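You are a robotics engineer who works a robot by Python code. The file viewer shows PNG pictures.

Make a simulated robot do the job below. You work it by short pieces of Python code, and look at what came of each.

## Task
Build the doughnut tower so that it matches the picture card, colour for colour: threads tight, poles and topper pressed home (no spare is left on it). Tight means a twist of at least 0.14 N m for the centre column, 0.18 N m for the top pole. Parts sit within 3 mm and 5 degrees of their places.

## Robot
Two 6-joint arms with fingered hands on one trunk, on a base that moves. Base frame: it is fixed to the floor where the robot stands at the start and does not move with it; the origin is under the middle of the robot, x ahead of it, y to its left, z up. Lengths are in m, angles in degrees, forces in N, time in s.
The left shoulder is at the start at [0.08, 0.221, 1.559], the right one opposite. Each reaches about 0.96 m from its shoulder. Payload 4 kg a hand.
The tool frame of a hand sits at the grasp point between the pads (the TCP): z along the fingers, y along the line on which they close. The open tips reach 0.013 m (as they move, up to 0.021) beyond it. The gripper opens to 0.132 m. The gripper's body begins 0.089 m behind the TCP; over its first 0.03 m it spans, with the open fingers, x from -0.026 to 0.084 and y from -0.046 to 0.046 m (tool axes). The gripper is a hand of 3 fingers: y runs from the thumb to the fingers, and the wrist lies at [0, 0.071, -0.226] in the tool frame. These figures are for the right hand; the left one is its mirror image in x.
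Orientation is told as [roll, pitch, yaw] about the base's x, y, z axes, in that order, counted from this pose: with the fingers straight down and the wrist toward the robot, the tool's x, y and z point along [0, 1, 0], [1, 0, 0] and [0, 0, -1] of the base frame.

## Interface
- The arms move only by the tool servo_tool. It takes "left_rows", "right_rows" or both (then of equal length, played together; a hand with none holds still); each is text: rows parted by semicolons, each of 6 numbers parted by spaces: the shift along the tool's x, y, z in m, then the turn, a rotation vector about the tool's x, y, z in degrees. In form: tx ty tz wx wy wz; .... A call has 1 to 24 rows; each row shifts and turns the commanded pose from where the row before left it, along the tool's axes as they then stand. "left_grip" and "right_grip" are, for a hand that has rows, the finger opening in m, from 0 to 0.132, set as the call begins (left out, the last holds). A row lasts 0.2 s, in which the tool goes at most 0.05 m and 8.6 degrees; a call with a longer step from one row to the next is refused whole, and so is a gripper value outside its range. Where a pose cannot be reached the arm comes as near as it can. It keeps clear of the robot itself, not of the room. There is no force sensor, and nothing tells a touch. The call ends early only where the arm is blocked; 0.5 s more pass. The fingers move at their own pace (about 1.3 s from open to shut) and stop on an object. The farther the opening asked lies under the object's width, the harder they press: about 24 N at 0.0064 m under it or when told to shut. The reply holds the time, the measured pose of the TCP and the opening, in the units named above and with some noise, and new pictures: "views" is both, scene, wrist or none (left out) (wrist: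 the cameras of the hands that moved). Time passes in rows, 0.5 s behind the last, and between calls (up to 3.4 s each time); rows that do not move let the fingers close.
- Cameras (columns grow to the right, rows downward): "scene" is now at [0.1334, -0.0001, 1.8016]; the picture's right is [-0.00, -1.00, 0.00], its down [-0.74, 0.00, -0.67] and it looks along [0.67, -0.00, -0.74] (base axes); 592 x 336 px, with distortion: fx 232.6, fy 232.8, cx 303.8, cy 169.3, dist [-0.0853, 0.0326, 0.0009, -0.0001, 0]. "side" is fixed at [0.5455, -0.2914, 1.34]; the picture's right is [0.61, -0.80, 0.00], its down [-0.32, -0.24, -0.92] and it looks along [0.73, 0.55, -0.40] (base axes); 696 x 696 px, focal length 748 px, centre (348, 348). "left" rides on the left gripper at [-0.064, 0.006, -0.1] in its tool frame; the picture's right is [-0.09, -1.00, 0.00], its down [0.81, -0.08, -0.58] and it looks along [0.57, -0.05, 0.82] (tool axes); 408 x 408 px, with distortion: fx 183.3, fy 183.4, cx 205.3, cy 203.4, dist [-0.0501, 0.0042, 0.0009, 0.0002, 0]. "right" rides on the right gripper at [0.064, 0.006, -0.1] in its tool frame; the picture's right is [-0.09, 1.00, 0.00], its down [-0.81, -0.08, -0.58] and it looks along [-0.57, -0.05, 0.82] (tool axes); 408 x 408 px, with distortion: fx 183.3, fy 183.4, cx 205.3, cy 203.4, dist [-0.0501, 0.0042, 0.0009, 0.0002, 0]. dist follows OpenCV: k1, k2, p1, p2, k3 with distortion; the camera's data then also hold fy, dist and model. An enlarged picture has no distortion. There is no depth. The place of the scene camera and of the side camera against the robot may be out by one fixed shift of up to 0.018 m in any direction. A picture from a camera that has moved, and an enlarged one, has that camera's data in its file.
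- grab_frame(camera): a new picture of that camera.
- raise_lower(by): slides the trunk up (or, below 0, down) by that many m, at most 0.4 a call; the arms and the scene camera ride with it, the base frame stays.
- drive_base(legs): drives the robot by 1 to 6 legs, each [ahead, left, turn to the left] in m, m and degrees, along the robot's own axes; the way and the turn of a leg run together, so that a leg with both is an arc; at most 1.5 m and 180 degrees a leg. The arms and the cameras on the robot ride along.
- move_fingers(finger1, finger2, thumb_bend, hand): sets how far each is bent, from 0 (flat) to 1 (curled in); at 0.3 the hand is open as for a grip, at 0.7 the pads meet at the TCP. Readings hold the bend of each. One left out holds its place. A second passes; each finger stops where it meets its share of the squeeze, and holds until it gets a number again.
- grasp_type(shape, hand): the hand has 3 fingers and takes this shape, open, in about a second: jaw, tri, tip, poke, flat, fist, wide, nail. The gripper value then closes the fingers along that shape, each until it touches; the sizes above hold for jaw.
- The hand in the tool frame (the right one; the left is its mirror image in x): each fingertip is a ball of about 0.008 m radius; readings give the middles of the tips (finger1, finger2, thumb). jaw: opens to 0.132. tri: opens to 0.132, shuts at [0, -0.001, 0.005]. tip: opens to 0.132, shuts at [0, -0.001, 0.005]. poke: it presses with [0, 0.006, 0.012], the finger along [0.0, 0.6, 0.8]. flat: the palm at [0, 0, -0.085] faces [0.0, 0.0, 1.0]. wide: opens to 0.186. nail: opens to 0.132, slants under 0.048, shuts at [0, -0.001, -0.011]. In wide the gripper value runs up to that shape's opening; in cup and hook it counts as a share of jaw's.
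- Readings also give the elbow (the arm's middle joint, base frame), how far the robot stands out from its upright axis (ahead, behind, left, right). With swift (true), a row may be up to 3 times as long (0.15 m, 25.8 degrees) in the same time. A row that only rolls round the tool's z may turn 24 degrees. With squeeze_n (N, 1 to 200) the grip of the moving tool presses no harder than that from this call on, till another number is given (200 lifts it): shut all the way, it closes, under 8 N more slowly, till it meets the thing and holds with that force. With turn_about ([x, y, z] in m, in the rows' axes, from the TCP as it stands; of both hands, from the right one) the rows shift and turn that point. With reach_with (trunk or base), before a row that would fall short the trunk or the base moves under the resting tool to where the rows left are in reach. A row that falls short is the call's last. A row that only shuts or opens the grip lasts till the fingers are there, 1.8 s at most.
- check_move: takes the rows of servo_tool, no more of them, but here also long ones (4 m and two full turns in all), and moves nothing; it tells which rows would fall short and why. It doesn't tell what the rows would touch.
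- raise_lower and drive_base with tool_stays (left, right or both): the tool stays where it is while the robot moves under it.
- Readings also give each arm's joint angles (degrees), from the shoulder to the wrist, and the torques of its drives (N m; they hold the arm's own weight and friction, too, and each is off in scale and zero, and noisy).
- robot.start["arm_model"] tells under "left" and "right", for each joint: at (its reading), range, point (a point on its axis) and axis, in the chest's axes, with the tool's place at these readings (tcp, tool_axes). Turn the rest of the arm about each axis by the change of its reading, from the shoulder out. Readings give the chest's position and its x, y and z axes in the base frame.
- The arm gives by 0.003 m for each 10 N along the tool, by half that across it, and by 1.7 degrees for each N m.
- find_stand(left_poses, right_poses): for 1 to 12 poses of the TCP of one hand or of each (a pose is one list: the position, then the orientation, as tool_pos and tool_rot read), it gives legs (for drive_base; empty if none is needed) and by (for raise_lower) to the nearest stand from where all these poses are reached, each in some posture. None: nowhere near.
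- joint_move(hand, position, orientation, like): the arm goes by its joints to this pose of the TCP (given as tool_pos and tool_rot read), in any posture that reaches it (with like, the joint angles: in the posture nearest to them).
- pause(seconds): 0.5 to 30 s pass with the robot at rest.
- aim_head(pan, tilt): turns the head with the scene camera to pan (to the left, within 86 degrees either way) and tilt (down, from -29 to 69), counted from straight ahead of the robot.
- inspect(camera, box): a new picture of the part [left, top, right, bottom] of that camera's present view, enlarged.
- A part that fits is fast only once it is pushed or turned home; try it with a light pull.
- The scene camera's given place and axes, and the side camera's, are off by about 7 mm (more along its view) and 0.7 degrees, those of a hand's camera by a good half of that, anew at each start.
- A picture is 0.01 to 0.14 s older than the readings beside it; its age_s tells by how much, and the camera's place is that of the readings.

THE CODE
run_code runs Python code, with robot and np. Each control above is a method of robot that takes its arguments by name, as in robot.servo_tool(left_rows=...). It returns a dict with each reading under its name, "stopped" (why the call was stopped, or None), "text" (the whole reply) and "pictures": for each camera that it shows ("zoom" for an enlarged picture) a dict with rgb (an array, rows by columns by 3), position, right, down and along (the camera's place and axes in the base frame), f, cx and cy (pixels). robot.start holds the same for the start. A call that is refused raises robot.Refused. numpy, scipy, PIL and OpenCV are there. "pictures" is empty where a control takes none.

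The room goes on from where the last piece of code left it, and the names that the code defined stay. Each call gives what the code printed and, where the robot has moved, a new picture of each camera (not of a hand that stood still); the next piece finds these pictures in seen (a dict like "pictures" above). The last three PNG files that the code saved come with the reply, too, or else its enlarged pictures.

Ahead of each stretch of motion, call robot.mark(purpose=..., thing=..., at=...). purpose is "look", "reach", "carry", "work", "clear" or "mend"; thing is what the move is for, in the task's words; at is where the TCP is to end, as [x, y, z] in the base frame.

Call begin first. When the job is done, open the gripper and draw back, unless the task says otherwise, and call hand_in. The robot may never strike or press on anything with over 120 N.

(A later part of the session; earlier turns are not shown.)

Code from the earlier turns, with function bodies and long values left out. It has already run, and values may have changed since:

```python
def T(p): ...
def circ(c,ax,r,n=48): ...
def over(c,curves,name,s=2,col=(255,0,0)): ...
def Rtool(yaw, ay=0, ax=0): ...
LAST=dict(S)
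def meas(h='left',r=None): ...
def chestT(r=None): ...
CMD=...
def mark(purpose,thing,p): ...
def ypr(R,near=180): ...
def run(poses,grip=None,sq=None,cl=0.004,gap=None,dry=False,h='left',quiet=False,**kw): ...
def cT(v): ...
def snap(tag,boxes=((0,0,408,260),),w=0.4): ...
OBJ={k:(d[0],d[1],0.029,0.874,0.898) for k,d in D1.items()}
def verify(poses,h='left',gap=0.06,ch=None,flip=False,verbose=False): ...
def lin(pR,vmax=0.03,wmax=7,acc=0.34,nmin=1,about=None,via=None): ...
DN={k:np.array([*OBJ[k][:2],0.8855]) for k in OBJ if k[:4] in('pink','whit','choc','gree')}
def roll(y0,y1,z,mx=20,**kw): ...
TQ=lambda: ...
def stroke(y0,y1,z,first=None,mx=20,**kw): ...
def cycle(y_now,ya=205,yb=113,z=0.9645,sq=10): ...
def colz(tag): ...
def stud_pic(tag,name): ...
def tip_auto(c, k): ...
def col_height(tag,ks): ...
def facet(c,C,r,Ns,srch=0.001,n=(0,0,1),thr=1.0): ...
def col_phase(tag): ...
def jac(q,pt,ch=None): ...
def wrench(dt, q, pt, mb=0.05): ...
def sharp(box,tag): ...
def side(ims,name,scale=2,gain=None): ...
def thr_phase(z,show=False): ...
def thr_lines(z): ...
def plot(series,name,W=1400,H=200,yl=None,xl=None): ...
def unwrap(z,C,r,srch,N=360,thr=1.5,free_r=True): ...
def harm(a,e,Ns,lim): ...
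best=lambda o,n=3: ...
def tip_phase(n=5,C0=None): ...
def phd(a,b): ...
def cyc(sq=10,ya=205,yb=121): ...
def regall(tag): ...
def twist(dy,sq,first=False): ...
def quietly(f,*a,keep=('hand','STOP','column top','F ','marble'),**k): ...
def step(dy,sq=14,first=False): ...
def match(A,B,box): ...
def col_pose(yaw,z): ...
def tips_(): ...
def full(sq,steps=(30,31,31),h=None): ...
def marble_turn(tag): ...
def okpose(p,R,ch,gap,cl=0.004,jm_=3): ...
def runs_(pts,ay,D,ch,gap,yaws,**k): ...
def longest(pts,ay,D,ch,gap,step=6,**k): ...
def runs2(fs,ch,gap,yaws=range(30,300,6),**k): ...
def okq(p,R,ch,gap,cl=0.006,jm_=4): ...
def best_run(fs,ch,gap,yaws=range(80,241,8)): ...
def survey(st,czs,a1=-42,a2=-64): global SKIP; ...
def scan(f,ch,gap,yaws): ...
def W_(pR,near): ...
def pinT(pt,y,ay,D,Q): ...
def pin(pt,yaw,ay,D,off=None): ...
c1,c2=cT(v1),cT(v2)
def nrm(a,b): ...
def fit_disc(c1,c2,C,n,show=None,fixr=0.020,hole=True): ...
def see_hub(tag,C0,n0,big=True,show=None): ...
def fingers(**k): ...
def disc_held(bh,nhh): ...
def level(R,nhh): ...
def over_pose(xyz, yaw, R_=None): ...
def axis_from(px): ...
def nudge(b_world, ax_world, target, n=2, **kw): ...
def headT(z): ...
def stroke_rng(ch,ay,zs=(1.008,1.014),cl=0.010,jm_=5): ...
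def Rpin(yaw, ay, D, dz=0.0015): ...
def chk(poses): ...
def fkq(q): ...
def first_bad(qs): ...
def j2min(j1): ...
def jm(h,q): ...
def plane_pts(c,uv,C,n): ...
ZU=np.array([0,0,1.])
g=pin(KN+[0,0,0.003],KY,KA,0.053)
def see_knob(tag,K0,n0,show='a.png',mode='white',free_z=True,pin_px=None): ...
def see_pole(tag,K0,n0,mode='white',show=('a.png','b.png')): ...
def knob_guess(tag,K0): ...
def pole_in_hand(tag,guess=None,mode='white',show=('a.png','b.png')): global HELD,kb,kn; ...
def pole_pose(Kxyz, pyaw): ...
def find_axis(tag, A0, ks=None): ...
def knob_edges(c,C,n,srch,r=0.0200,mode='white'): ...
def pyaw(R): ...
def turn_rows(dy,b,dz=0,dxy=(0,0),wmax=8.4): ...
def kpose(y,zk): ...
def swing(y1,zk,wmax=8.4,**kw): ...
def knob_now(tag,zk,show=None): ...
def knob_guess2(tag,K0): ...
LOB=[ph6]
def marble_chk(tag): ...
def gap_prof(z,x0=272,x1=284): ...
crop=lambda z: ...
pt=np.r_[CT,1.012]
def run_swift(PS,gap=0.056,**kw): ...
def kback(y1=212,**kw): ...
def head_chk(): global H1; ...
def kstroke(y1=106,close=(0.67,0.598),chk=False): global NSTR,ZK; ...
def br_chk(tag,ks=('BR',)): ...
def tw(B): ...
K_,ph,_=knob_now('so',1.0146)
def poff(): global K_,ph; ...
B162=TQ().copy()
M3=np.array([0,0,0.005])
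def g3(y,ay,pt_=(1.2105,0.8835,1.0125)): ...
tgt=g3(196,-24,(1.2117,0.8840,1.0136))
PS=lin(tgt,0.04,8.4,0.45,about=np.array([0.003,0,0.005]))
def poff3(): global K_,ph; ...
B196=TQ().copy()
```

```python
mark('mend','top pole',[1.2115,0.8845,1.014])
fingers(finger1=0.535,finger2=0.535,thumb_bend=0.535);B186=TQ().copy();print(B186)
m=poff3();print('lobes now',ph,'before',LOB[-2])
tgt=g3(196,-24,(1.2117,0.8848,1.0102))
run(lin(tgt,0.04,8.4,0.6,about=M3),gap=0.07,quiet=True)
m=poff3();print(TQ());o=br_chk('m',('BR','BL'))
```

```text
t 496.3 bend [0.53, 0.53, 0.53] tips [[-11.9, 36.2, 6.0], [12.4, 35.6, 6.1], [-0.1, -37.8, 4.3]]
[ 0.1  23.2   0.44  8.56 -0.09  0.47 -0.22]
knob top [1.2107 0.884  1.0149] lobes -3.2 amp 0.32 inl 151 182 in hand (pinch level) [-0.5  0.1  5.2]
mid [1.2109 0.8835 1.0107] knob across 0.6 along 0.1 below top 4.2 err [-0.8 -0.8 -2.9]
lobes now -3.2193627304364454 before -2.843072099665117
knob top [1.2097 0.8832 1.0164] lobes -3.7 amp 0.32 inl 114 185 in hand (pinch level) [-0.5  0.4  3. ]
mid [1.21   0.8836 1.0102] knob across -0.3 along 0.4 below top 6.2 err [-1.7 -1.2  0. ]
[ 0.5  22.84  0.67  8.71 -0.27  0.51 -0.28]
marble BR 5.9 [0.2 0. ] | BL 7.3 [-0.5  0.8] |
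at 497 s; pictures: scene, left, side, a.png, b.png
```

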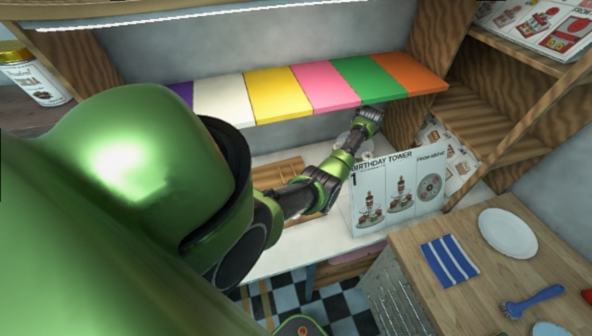

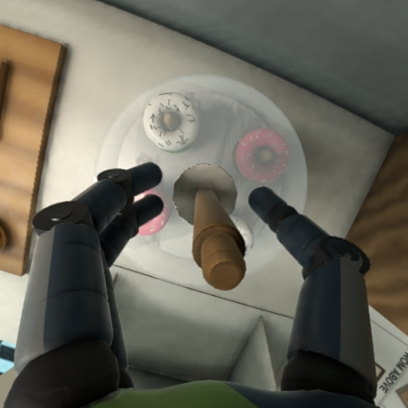

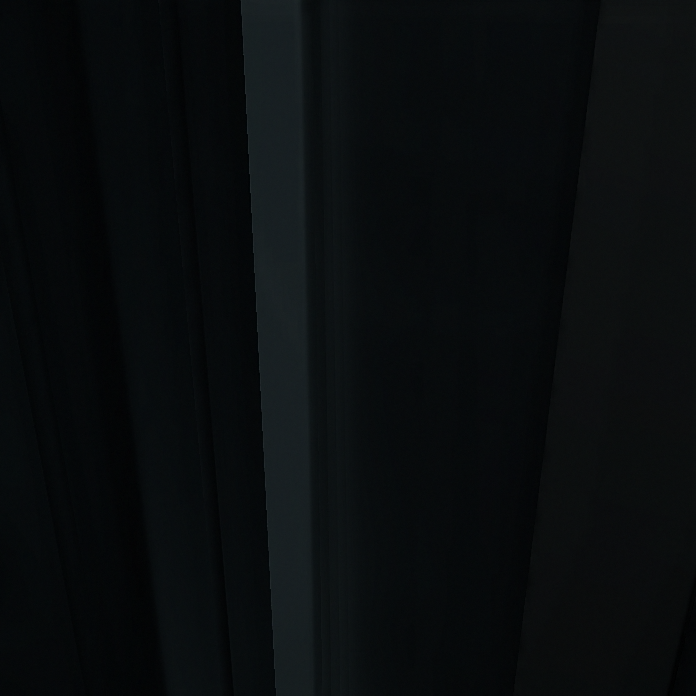

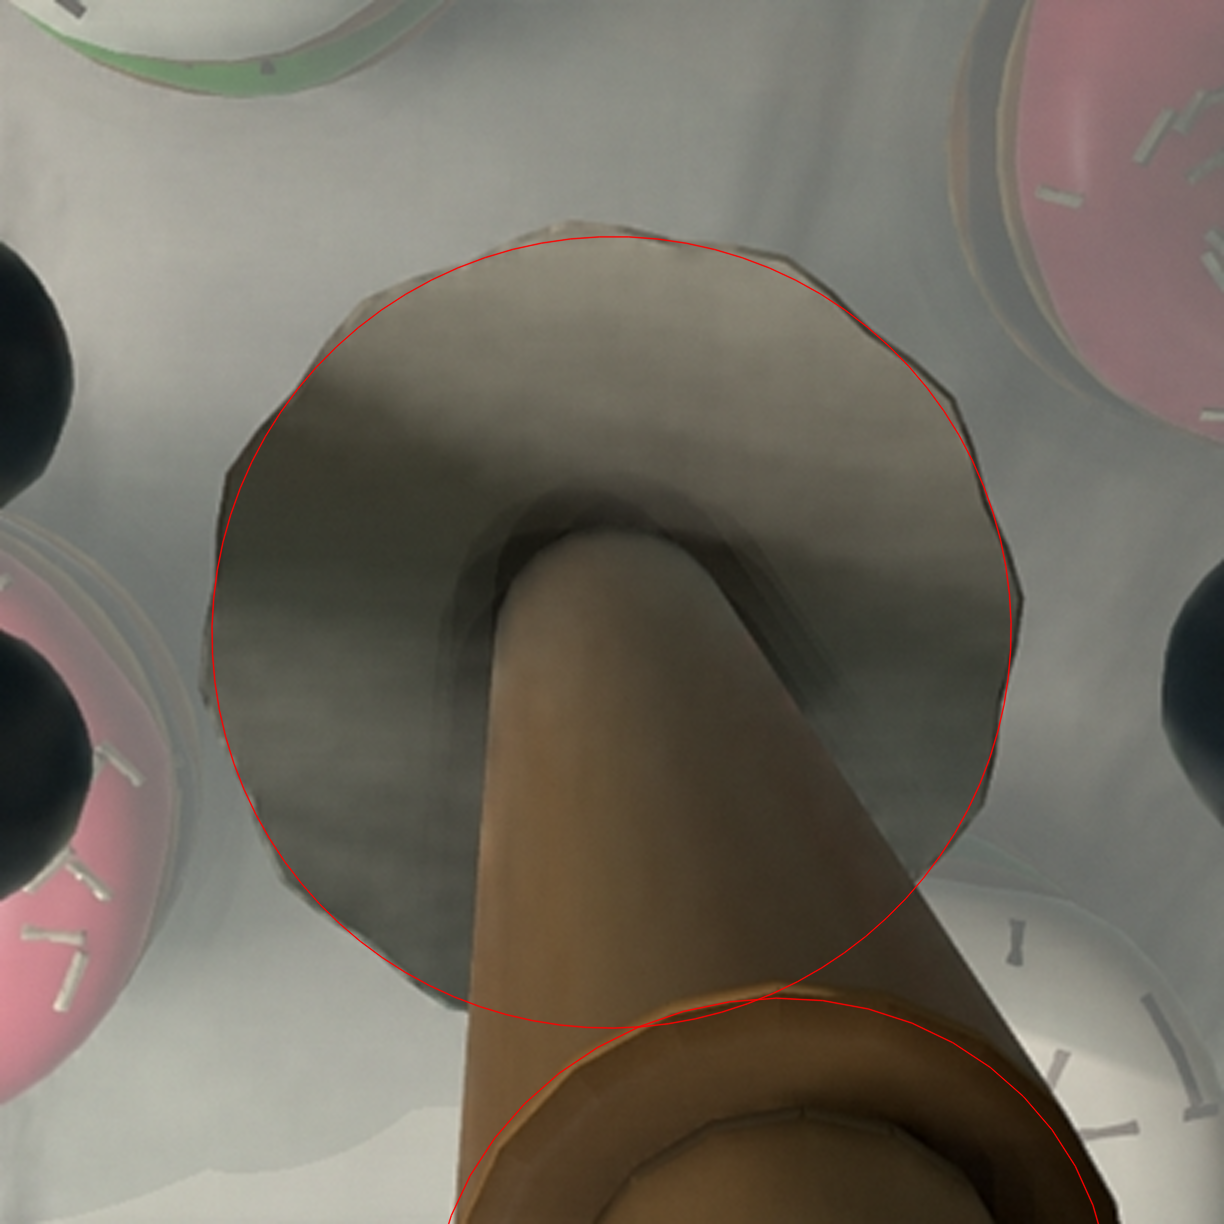

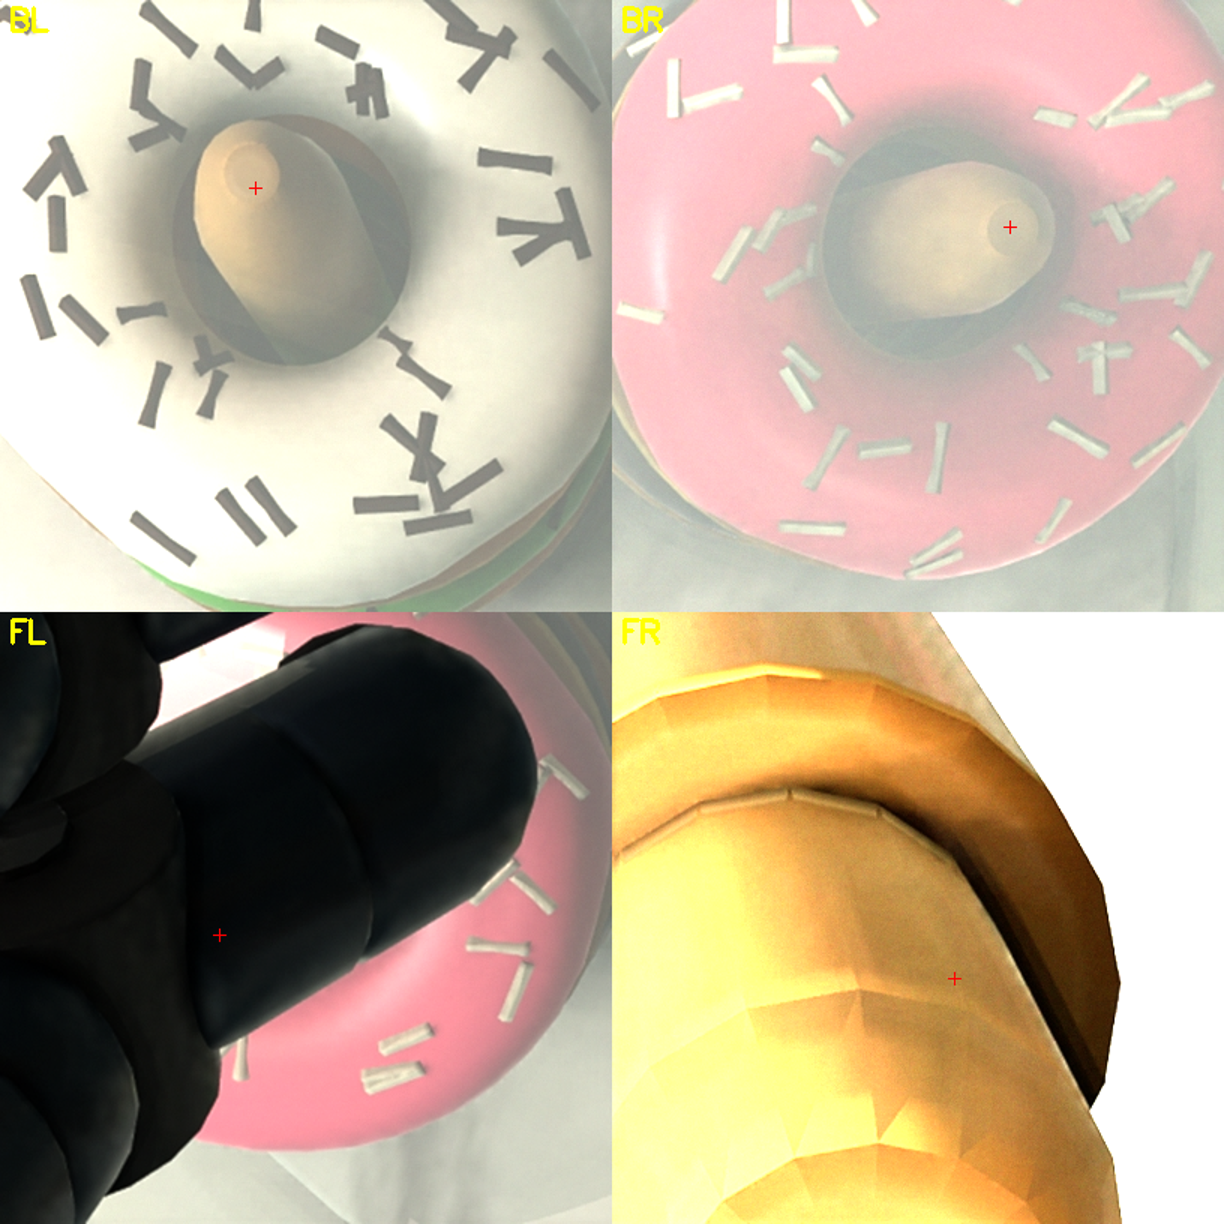

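```python
mark('work','top pole',[1.2115,0.8845,1.012])
pc,Rc=CMD['left'];run([(pc+[0,0,-0.0015],Rc)],gap=0.07,quiet=True)
LOB.append(ph)
fingers(finger1=0.70,finger2=0.70,thumb_bend=0.615)
x=tw(B196);m=poff3()
run(turn_rows(-10,M3,dz=-0.0005,wmax=3.5),gap=0.056,quiet=True)
m=poff3();print('knob turned',(ph-LOB[-1]+24)%30-24);LOB.append(ph)
x=tw(B186);wrench(TQ()-B186,LAST['left_joint angles'],pt,0.3);o=br_chk('m',('BR','BL'));print(LAST['left_bend'],LAST['left_fingertips'])
```

```text
t 499.6 bend [0.59, 0.58, 0.6] tips [[-11.6, 24.6, 8.9], [12.1, 24.9, 8.8], [0.0, -25.6, 3.7]]
err [-1.5 -1.5 -1.4] tq [-0.19 22.4   0.74  7.79 -0.36  0.33 -0.14]
F [-0.2 -0.  -1.4] M [0.04 0.04 0.12] +- 0.07 chi 3.5
knob top [1.2098 0.8832 1.015 ] lobes -3.8 amp 0.36 inl 96 132 in hand (pinch level) [-1.5  0.5  1.9]
mid [1.2102 0.8833 1.0073] knob across 0.1 along 0.4 below top 7.6 err [-1.5 -1.5 -1.4]
knob top [1.2092 0.8829 1.0155] lobes -4.3 amp 0.24 inl 80 128 in hand (pinch level) [-3.5  1.6  2.6]
mid [1.2111 0.8809 1.0076] knob across 2.2 along 1.6 below top 7.8 err [-0.6 -3.9 -0.6]
knob turned -0.5759222707324518
err [-0.6 -3.9 -0.6] tq [ 3.83 22.14  0.64  7.72 -1.05  0.34 -0.71]
F [-3.1  4.2 -2. ] M [-0.02 -0.01 -0.29] +- 0.069 chi 1.4
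F [-3.2  4.7 -1.9] M [-0.16 -0.06 -0.38] +- 0.117 chi 0.7
marble BR 5.7 [-0.4 -0.8] | BL 7.2 [-0.5  0.3] | 
[0.58, 0.59, 0.6] [[-0.0123, 0.0265, 0.0086], [0.0121, 0.0249, 0.0088], [0.0004, -0.0242, 0.0038]]
at 501 s; pictures: scene, left, side, a.png, b.png
```

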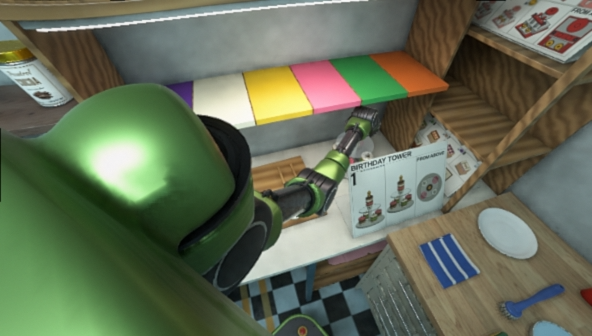

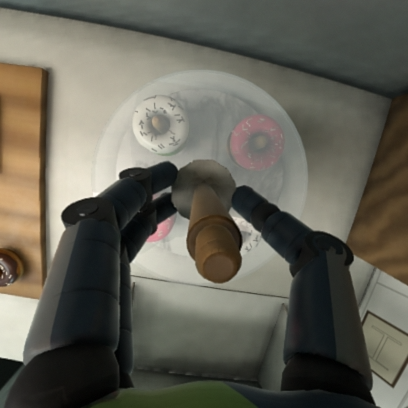

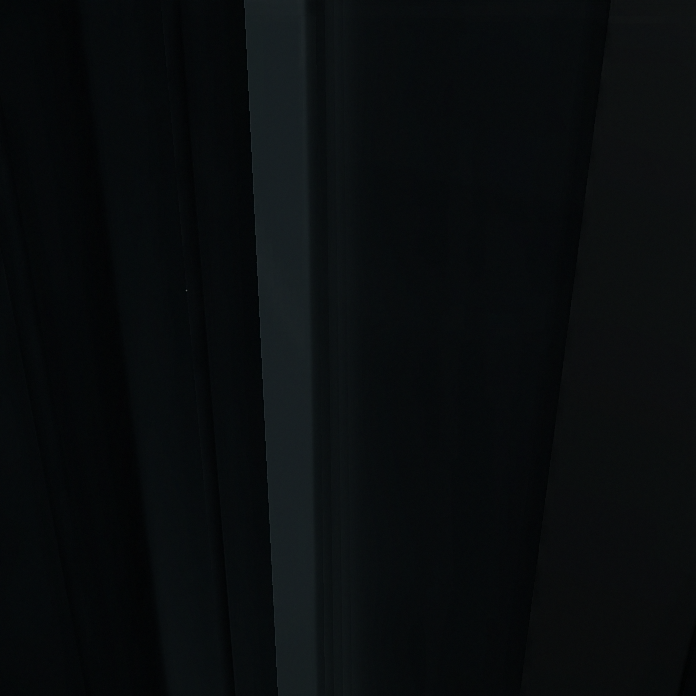

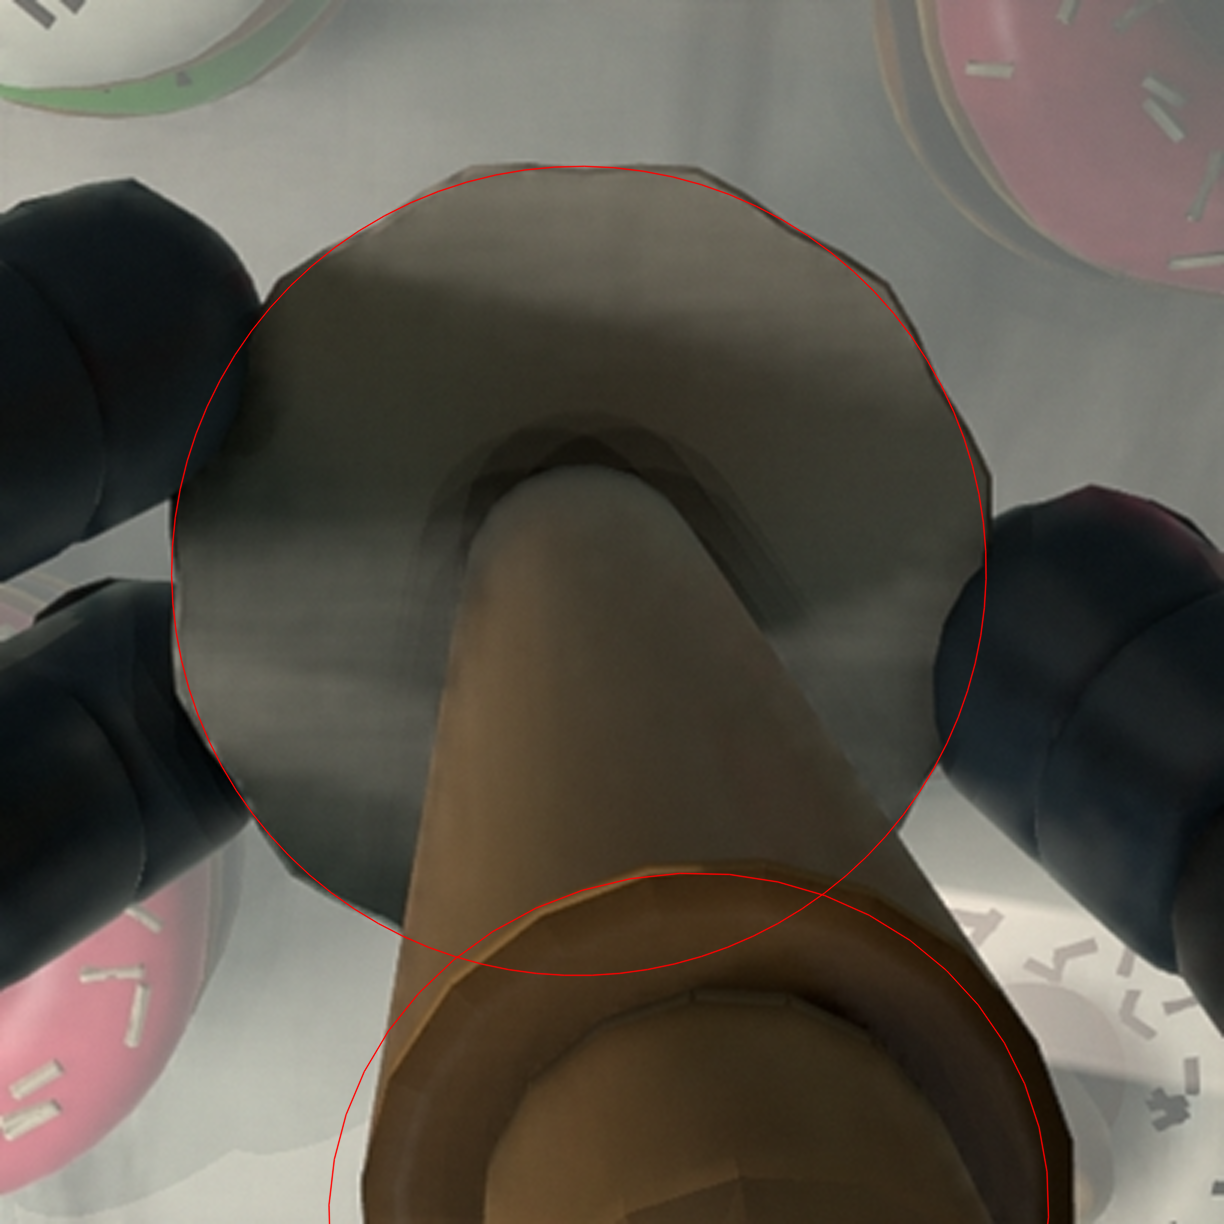

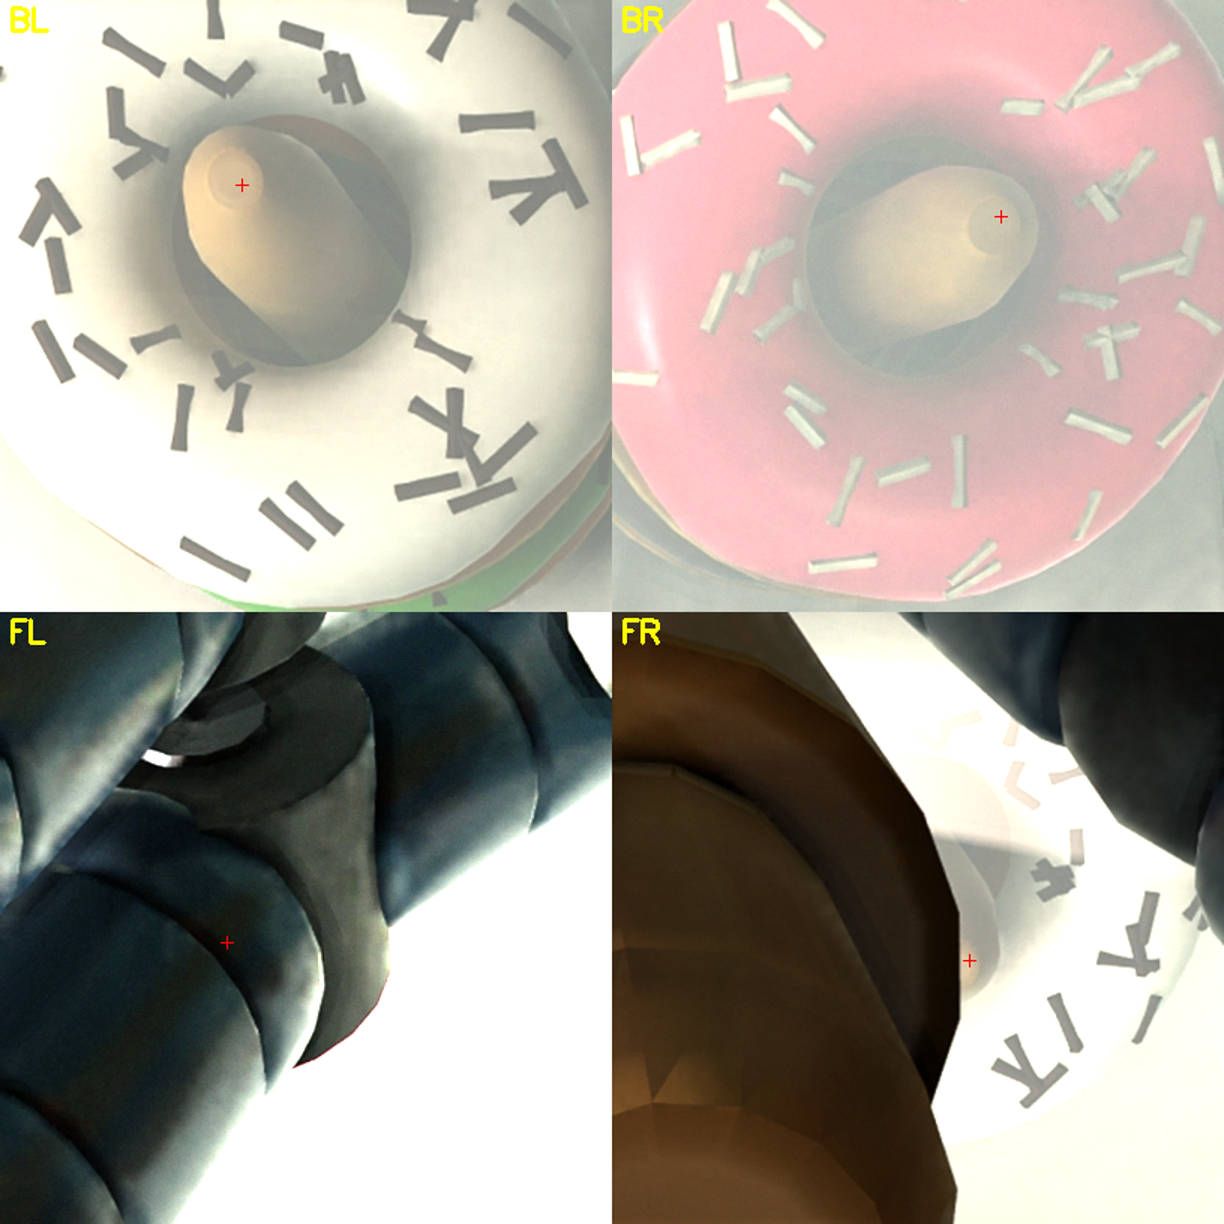

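```python
c=cT(snap('t',((130,130,280,280),),w=0)[0]);p,R=meas();tips=np.array(LAST['left_fingertips'])@R.T+p
cs=[circ(K_,ZU,0.0201,90),circ(K_-[0,0,0.013],ZU,0.0201,90)]
print(c.keys())
C0=c['position'] if 'position' in c else None
for t in tips:
    n=nrm(t-np.array(C0));cs.append(circ(t,n,0.008,60))
print(tips.round(4),K_,C0)
g=c['rgb'].astype(float);c2=dict(c);c2['rgb']=(255*(g/255)**0.5).astype(np.uint8)
over(c2,cs,'a.png',3)
```

```text
dict_keys(['position', 'right', 'down', 'along', 'f', 'cx', 'cy', 'age_s', 'rgb', 'tag', 'n', 'pose', 'cmd', 'tips', 'meas'])
Traceback (most recent call last):
  File "code287", line 6, in <module>
    n=nrm(t-np.array(C0));cs.append(circ(t,n,0.008,60))
TypeError: nrm() missing 1 required positional argument: 'b'
at 501 s; pictures: 1694_zoom.png
```

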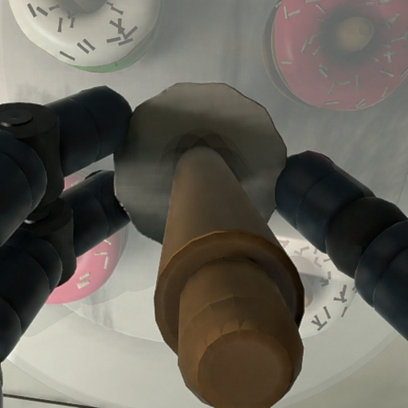

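```python
un=lambda v:np.array(v,float)/np.linalg.norm(v)
cs=[circ(K_,ZU,0.0201,90),circ(K_-[0,0,0.013],ZU,0.0201,90)]
for t in tips: cs.append(circ(t,un(t-np.array(C0)),0.008,60))
print(tips.round(4),K_,C0)
g=c['rgb'].astype(float);c2=dict(c);c2['rgb']=(255*(g/255)**0.5).astype(np.uint8)
over(c2,cs,'a.png',3)
```

```text
[[1.1833 0.8905 1.0095]
 [1.1874 0.8686 0.9994]
 [1.2352 0.8828 1.0084]] [1.2092 0.8829 1.0155] [1.2038 0.8975 1.1291]
at 501 s; pictures: a.png
```

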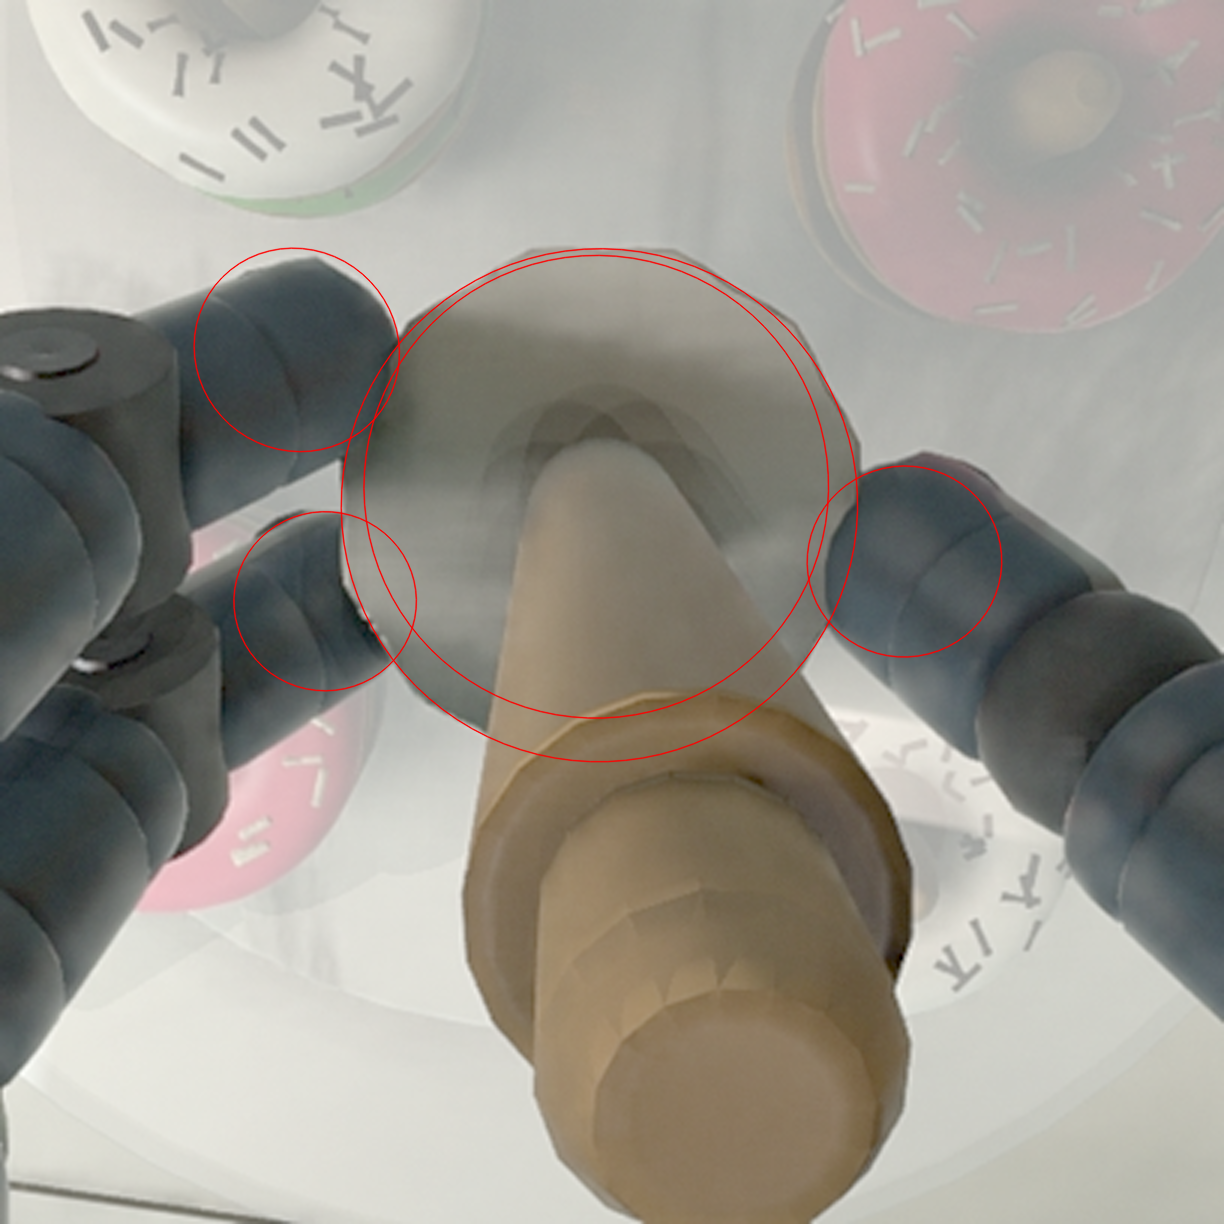

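```python
run(turn_rows(-16,M3,dz=-0.0007,dxy=(0,-0.0005),wmax=8.4),gap=0.056,quiet=True)
TD=TQ().copy()
m=poff3();print('knob turned',(ph-LOB[-1]+24)%30-24);LOB.append(ph)
x=tw(B162);wrench(TQ()-B162,LAST['left_joint angles'],pt,0.3);o=br_chk('m',('BR','BL'));print(LAST['left_bend'],LAST['left_fingertips'])
```

```text
knob top [1.2096 0.8846 1.0157] lobes -4.5 amp 0.35 inl 112 129 in hand (pinch level) [-4.1  2.1  1.5]
mid [1.2113 0.882  1.0066] knob across 2.3 along 2.1 below top 9.0 err [-0.3 -2.3 -0.9]
knob turned -0.19427362778525392
err [-0.3 -2.3 -0.9] tq [ 2.07 21.43  0.65  7.93 -0.76  0.43 -0.63]
F [-3.   2.  -0.2] M [ 0.    0.01 -0.34] +- 0.065 chi 0.5
F [-2.8  2.  -0.2] M [ 0.02  0.06 -0.31] +- 0.102 chi 0.3
marble BR 4.8 [-0.2  1.3] | BL 7.3 [-0.5  2.2] | 
[0.58, 0.59, 0.6] [[-0.0123, 0.0265, 0.0086], [0.0121, 0.0233, 0.009], [0.0, -0.0237, 0.0029]]
at 502 s; pictures: scene, left, side, a.png, b.png
```

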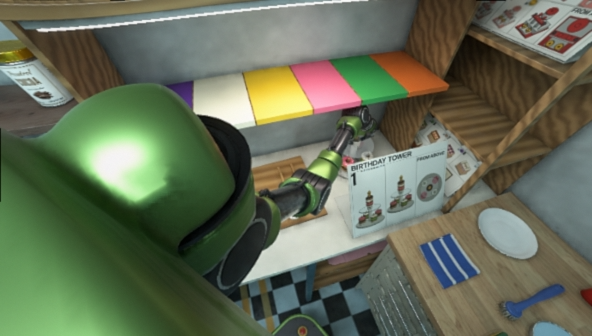

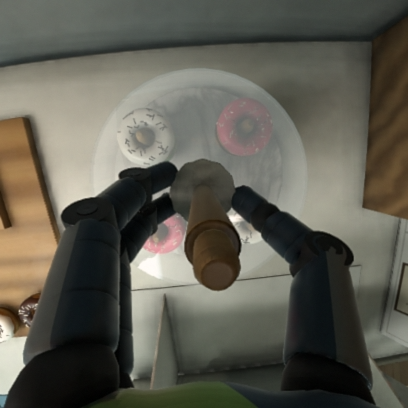

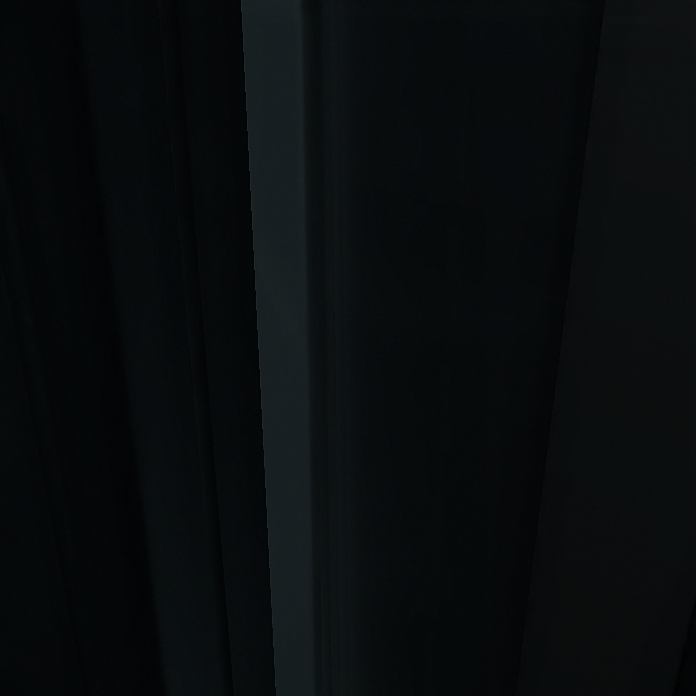

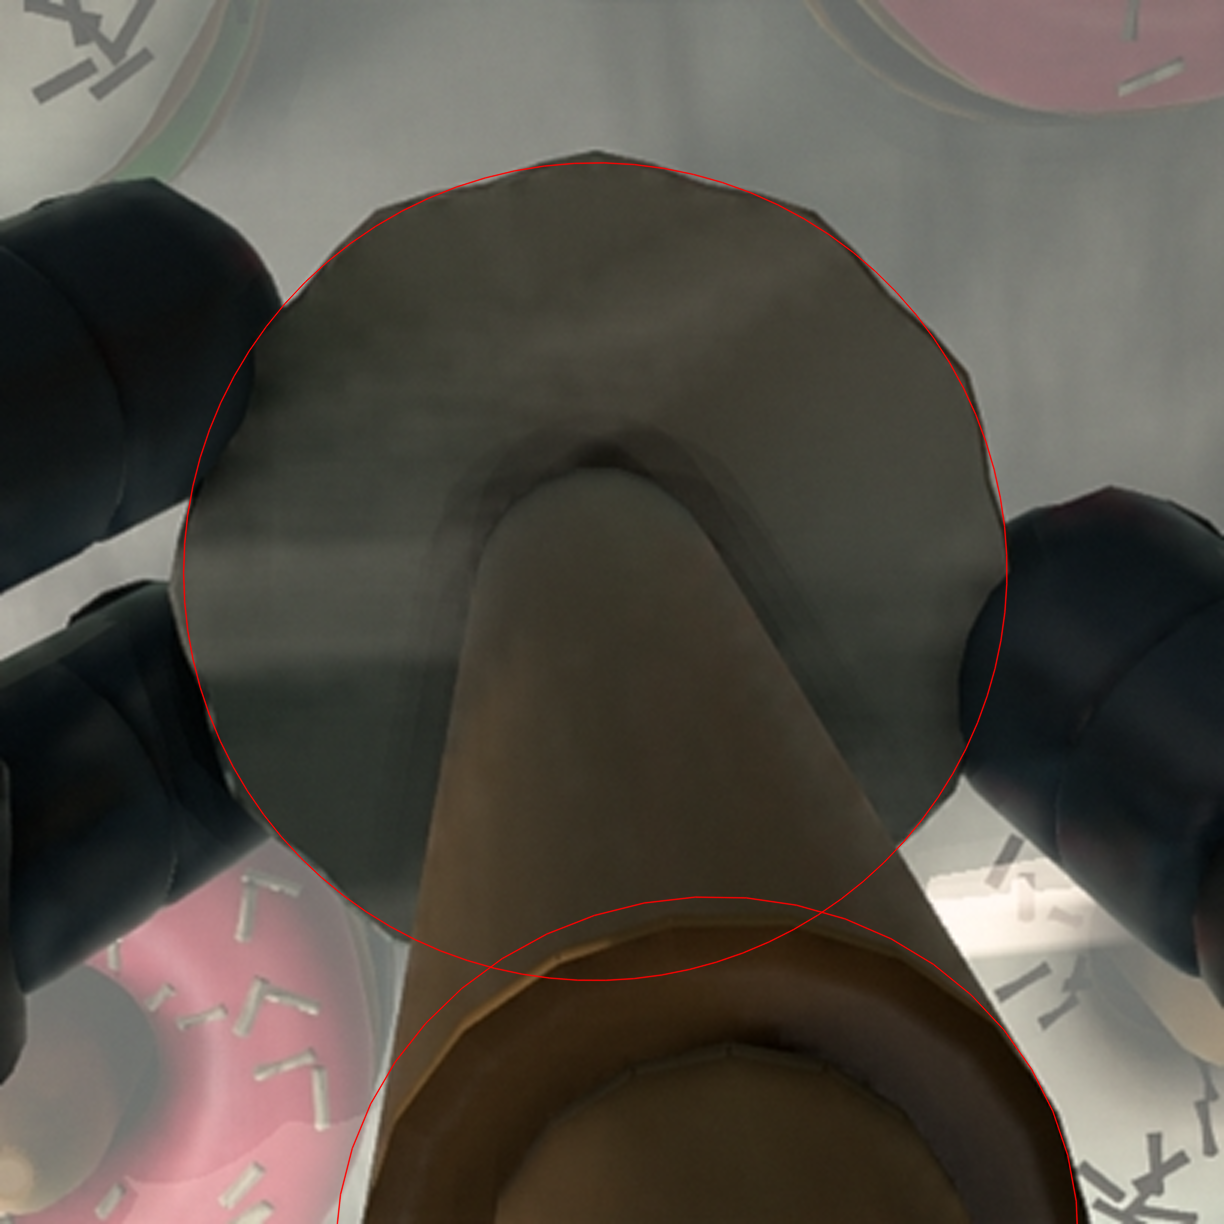

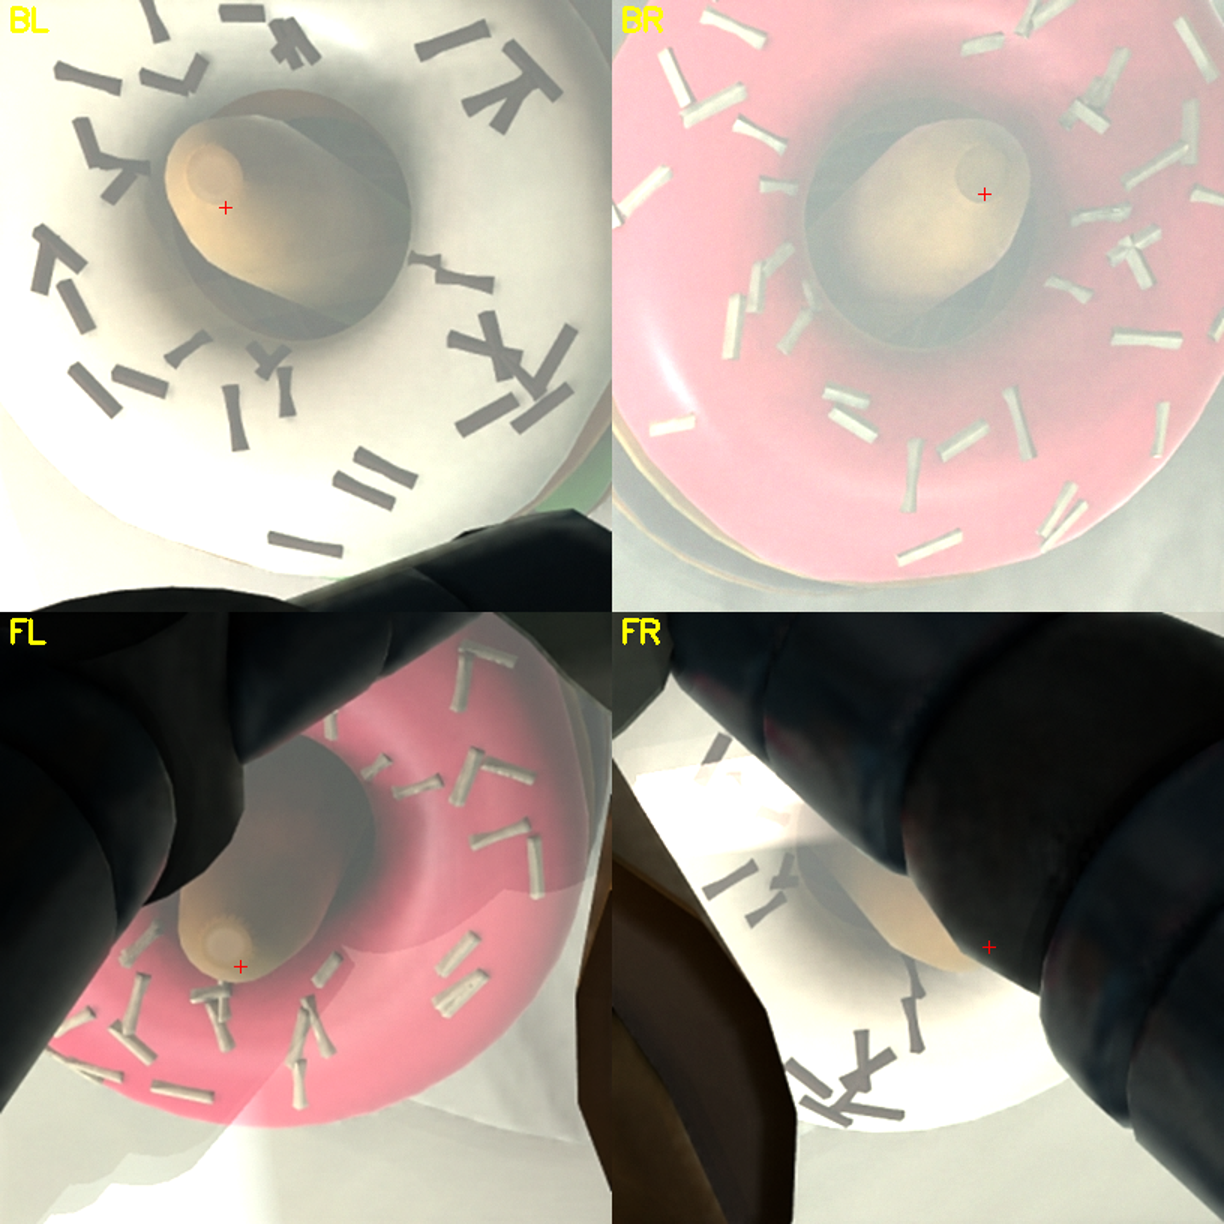

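```python
CT3=np.array([1.2098,0.8840])
OBJ['knob']=(*CT3,0.0205,1.002,1.0155);OBJ['toppole']=(*CT3,0.006,1.01,1.104)
DD=0.068
for nm,sk in(('pinkD',{'pinkD'}),('whiteC',{'pinkD','whiteC'}),('chocC',{'pinkD','whiteC','chocC'})):
    SKIP={'colstud'}|sk
    for ay in(-56,-62,-66):
        print(nm,ay,scan(lambda y:pin(DN[nm]+[0.002,-0.002,0.001],y,ay,DD),chestT(),0.07,range(104,170,8)))
SKIP={'colstud','knob'}
for z in(1.125,1.075,1.05,1.028):
    for ay in(-58,-62,-66,-70):
        print(z,ay,scan(lambda y:pin([*CT3,z],y,ay,DD),chestT(),0.07,range(112,180,8)))
```

```text
pinkD -56 104:40 fing-whiteC j-11 q7=-17 | 112:34 fing-whiteC j-6 q7=-12 | 120:28 fing-whiteC j-1 q7=-7 | 128:22 fing-whiteC j5 q7=-2 | 136:16 fing-whiteC j12 q7=1 | 144:11 fing-whiteC j21 q7=5 | 152:7 fing-whiteC j22 q7=10 | 160:3 fing-whiteC j19 q7=16 | 168:-1 fing-whiteC j3 q7=23
pinkD -62 104:39 fing-whiteC j-11 q7=-22 | 112:33 fing-whiteC j-6 q7=-17 | 120:27 fing-whiteC j-1 q7=-13 | 128:21 fing-whiteC j5 q7=-9 | 136:16 fing-whiteC j13 q7=-5 | 144:11 fing-whiteC j22 q7=-2 | 152:6 fing-whiteC j22 q7=1 | 160:3 fing-whiteC j18 q7=6 | 168:-1 fing-whiteC j6 q7=11
pinkD -66 104:33 palm-table j-11 q7=-26 | 112:33 fing-whiteC j-6 q7=-21 | 120:27 fing-whiteC j-1 q7=-17 | 128:21 fing-whiteC j5 q7=-13 | 136:16 fing-whiteC j13 q7=-10 | 144:11 fing-whiteC j21 q7=-7 | 152:6 fing-whiteC j22 q7=-4 | 160:3 fing-whiteC j18 q7=0 | 168:-1 fing-whiteC j8 q7=3
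whiteC -56 104:39 fing-chocC j-1 q7=-6 | 112:44 fing-chocC j5 q7=-1 | 120:45 fing-chocC j12 q7=2 | 128:39 fing-chocC j16 q7=6 | 136:33 fing-chocC j8 q7=11 | 144:27 fing-chocC j0 q7=17 | 152:21 fing-chocC j-5 q7=23 | 160:15 fing-chocC j-7 q7=33 | 168:10 fing-chocC j-7 q7=50
whiteC -62 104:41 fing-chocC j0 q7=-12 | 112:42 palm-table j5 q7=-8 | 120:42 palm-table j13 q7=-4 | 128:39 fing-chocC j21 q7=0 | 136:33 fing-chocC j11 q7=2 | 144:27 fing-chocC j1 q7=7 | 152:21 fing-chocC j-6 q7=12 | 160:15 fing-chocC j-8 q7=21 | 168:10 fing-chocC j-8 q7=38
whiteC -66 104:33 palm-table j0 q7=-16 | 112:33 palm-table j5 q7=-12 | 120:33 palm-table j13 q7=-9 | 128:33 palm-table j21 q7=-6 | 136:33 fing-chocC j15 q7=-2 | 144:27 fing-chocC j3 q7=0 | 152:21 fing-chocC j-6 q7=5 | 160:15 fing-chocC j-8 q7=11 | 168:10 fing-chocC j-8 q7=25
chocC -56 104:53 fing-table j9 q7=1 | 112:53 fing-table j16 q7=6 | 120:53 fing-table j12 q7=11 | 128:53 fing-table j9 q7=16 | 136:53 fing-table j6 q7=22 | 144:53 fing-table j3 q7=29 | 152:53 fing-table j2 q7=39 | 160:53 fing-table j1 q7=54 | 168:53 fing-table j2 q7=77
chocC -62 104:42 palm-table j10 q7=-4 | 112:42 palm-table j17 q7=0 | 120:42 palm-table j11 q7=3 | 128:42 palm-table j8 q7=8 | 136:42 palm-table j5 q7=13 | 144:42 palm-table j2 q7=19 | 152:42 palm-table j1 q7=28 | 160:42 palm-table j0 q7=43 | 168:42 palm-table j1 q7=74
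chocC -66 104:33 palm-table j10 q7=-9 | 112:33 palm-table j17 q7=-5 | 120:33 palm-table j12 q7=-1 | 128:33 palm-table j7 q7=2 | 136:33 palm-table j4 q7=6 | 144:33 palm-table j2 q7=11 | 152:33 palm-table j0 q7=19 | 160:33 palm-table j0 q7=33 | 168:33 palm-table j0 q7=72
1.125 -58 112:-25 wrist-shelf j24 q7=35 | 120:-23 wrist-shelf j30 q7=42 | 128:-24 wrist-shelf j36 q7=49 | 136:-25 wrist-shelf j42 q7=57 | 144:-22 wrist-shelf j48 q7=66 | 152:-11 wrist-shelf j52 q7=76 | 160:-8 wrist-shelf j52 q7=86 | 168:6 wrist-shelf j53 q7=98 | 176:6 cam-shelf j55 q7=110
1.125 -62 112:-25 wrist-shelf j26 q7=31 | 120:-25 wrist-shelf j33 q7=38 | 128:-25 wrist-shelf j39 q7=46 | 136:-24 wrist-shelf j46 q7=54 | 144:-8 wrist-shelf j50 q7=63 | 152:1 wrist-shelf j50 q7=73 | 160:4 wrist-shelf j50 q7=84 | 168:10 cam-shelf j51 q7=96 | 176:10 cam-shelf j54 q7=109
1.125 -66 112:-10 wrist-shelf j28 q7=27 | 120:-11 wrist-shelf j35 q7=34 | 128:-11 wrist-shelf j43 q7=42 | 136:-11 wrist-shelf j50 q7=50 | 144:5 wrist-shelf j48 q7=59 | 152:15 cam-shelf j48 q7=69 | 160:15 cam-shelf j49 q7=82 | 168:15 cam-shelf j50 q7=96 | 176:15 cam-shelf j52 q7=110
1.125 -70 112:4 wrist-shelf j31 q7=23 | 120:3 wrist-shelf j38 q7=30 | 128:3 wrist-shelf j46 q7=37 | 136:2 wrist-shelf j48 q7=45 | 144:15 wrist-shelf j47 q7=54 | 152:21 cam-shelf j46 q7=66 | 160:21 cam-shelf j47 q7=79 | 168:21 cam-shelf j49 q7=95 | 176:21 cam-shelf j51 q7=111
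1.075 -58 112:11 wrist-shelf j28 q7=28 | 120:11 wrist-shelf j34 q7=36 | 128:10 wrist-shelf j41 q7=44 | 136:11 wrist-shelf j48 q7=52 | 144:12 wrist-shelf j50 q7=61 | 152:26 wrist-shelf j50 q7=71 | 160:27 fing-toppole j50 q7=83 | 168:24 fore2-card j51 q7=96 | 176:27 fing-toppole j53 q7=110
1.075 -62 112:25 wrist-shelf j30 q7=25 | 120:24 wrist-shelf j37 q7=32 | 128:24 wrist-shelf j44 q7=39 | 136:24 wrist-shelf j50 q7=48 | 144:26 wrist-shelf j48 q7=57 | 152:26 fing-toppole j48 q7=68 | 160:17 fore2-card j48 q7=81 | 168:14 fore2-card j50 q7=96 | 176:15 fore2-card j52 q7=111
1.075 -66 112:26 fing-toppole j32 q7=20 | 120:26 fing-toppole j39 q7=28 | 128:26 fing-toppole j47 q7=35 | 136:26 fing-toppole j48 q7=43 | 144:26 fing-toppole j47 q7=53 | 152:16 fore2-card j46 q7=65 | 160:3 fore2-card j47 q7=79 | 168:1 fore2-card j48 q7=95 | 176:4 fore2-card j51 q7=112
1.075 -70 112:26 fing-toppole j34 q7=16 | 120:26 fing-toppole j42 q7=23 | 128:26 fing-toppole j49 q7=30 | 136:26 fing-toppole j46 q7=38 | 144:26 fing-toppole j45 q7=48 | 152:6 fore2-card j45 q7=60 | 160:-10 fore2-card j46 q7=76 | 168:-10 fore2-card j47 q7=95 | 176:-6 fore2-card j50 q7=114
1.05 -58 112:27 fing-toppole j30 q7=25 | 120:27 fing-toppole j36 q7=33 | 128:27 fing-toppole j43 q7=40 | 136:27 fing-toppole j50 q7=49 | 144:27 fing-toppole j50 q7=58 | 152:24 fore2-card j49 q7=69 | 160:12 fore2-card j49 q7=82 | 168:6 fore2-card j51 q7=96 | 176:6 fore2-card j53 q7=111
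1.05 -62 112:26 fing-toppole j32 q7=21 | 120:26 fing-toppole j39 q7=28 | 128:26 fing-toppole j46 q7=36 | 136:26 fing-toppole j49 q7=44 | 144:26 fing-toppole j48 q7=54 | 152:12 fore2-card j47 q7=66 | 160:-1 fore2-card j48 q7=79 | 168:-6 fore2-card j49 q7=95 | 176:-5 fore2-card j51 q7=112
1.05 -66 112:26 fing-toppole j34 q7=17 | 120:26 fing-toppole j41 q7=24 | 128:26 fing-toppole j49 q7=31 | 136:26 fing-toppole j48 q7=39 | 144:26 fing-toppole j46 q7=49 | 152:3 fore2-card j46 q7=61 | 160:-15 fore2-card j46 q7=77 | 168:-19 fore2-card j48 q7=95 | 176:-16 fore2-card j50 q7=114
1.05 -70 112:26 fing-toppole j35 q7=12 | 120:26 fing-toppole j44 q7=19 | 128:26 fing-toppole j49 q7=26 | 136:26 fing-toppole j46 q7=34 | 144:23 fore2-card j45 q7=44 | 152:-3 fore2-card j45 q7=57 | 160:-27 fore2-card j45 q7=74 | 168:-30 fore2-card j47 q7=95 | 176:-27 fore2-card j50 q7=117
1.028 -58 112:25 fing-hub j32 q7=22 | 120:25 fing-hub j38 q7=30 | 128:25 fing-hub j45 q7=37 | 136:25 fing-hub j51 q7=46 | 144:25 fing-hub j49 q7=55 | 152:12 fore2-card j49 q7=67 | 160:-2 fore2-card j49 q7=80 | 168:-9 fore2-card j50 q7=95 | 176:-12 fore2-card j52 q7=112
1.028 -62 112:25 fing-hub j34 q7=18 | 120:25 fing-hub j41 q7=25 | 128:25 fing-hub j48 q7=33 | 136:25 fing-hub j49 q7=41 | 144:25 fing-hub j47 q7=51 | 152:2 fore2-card j47 q7=63 | 160:-17 fore2-card j48 q7=77 | 168:-24 fore2-card j49 q7=95 | 176:-24 fore2-card j51 q7=113
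1.028 -66 112:25 fing-hub j35 q7=13 | 120:25 fing-hub j43 q7=20 | 128:25 fing-hub j50 q7=28 | 136:25 fing-hub j47 q7=36 | 144:23 fore2-card j46 q7=46 | 152:-2 fore2-card j46 q7=58 | 160:-29 fore2-card j46 q7=75 | 168:-38 fore2-card j48 q7=94 | 176:-34 fore2-card j50 q7=116
1.028 -70 112:25 fing-hub j37 q7=8 | 120:25 fing-hub j45 q7=15 | 128:25 fing-hub j49 q7=22 | 136:25 fing-hub j46 q7=30 | 144:23 fore2-card j45 q7=40 | 152:-4 fore2-card j44 q7=53 | 160:-29 fore2-card j45 q7=71 | 168:-41 fore2-card j47 q7=95 | 176:-40 fore2-card j50 q7=119
at 502 s; pictures: none, as the robot has not moved
```

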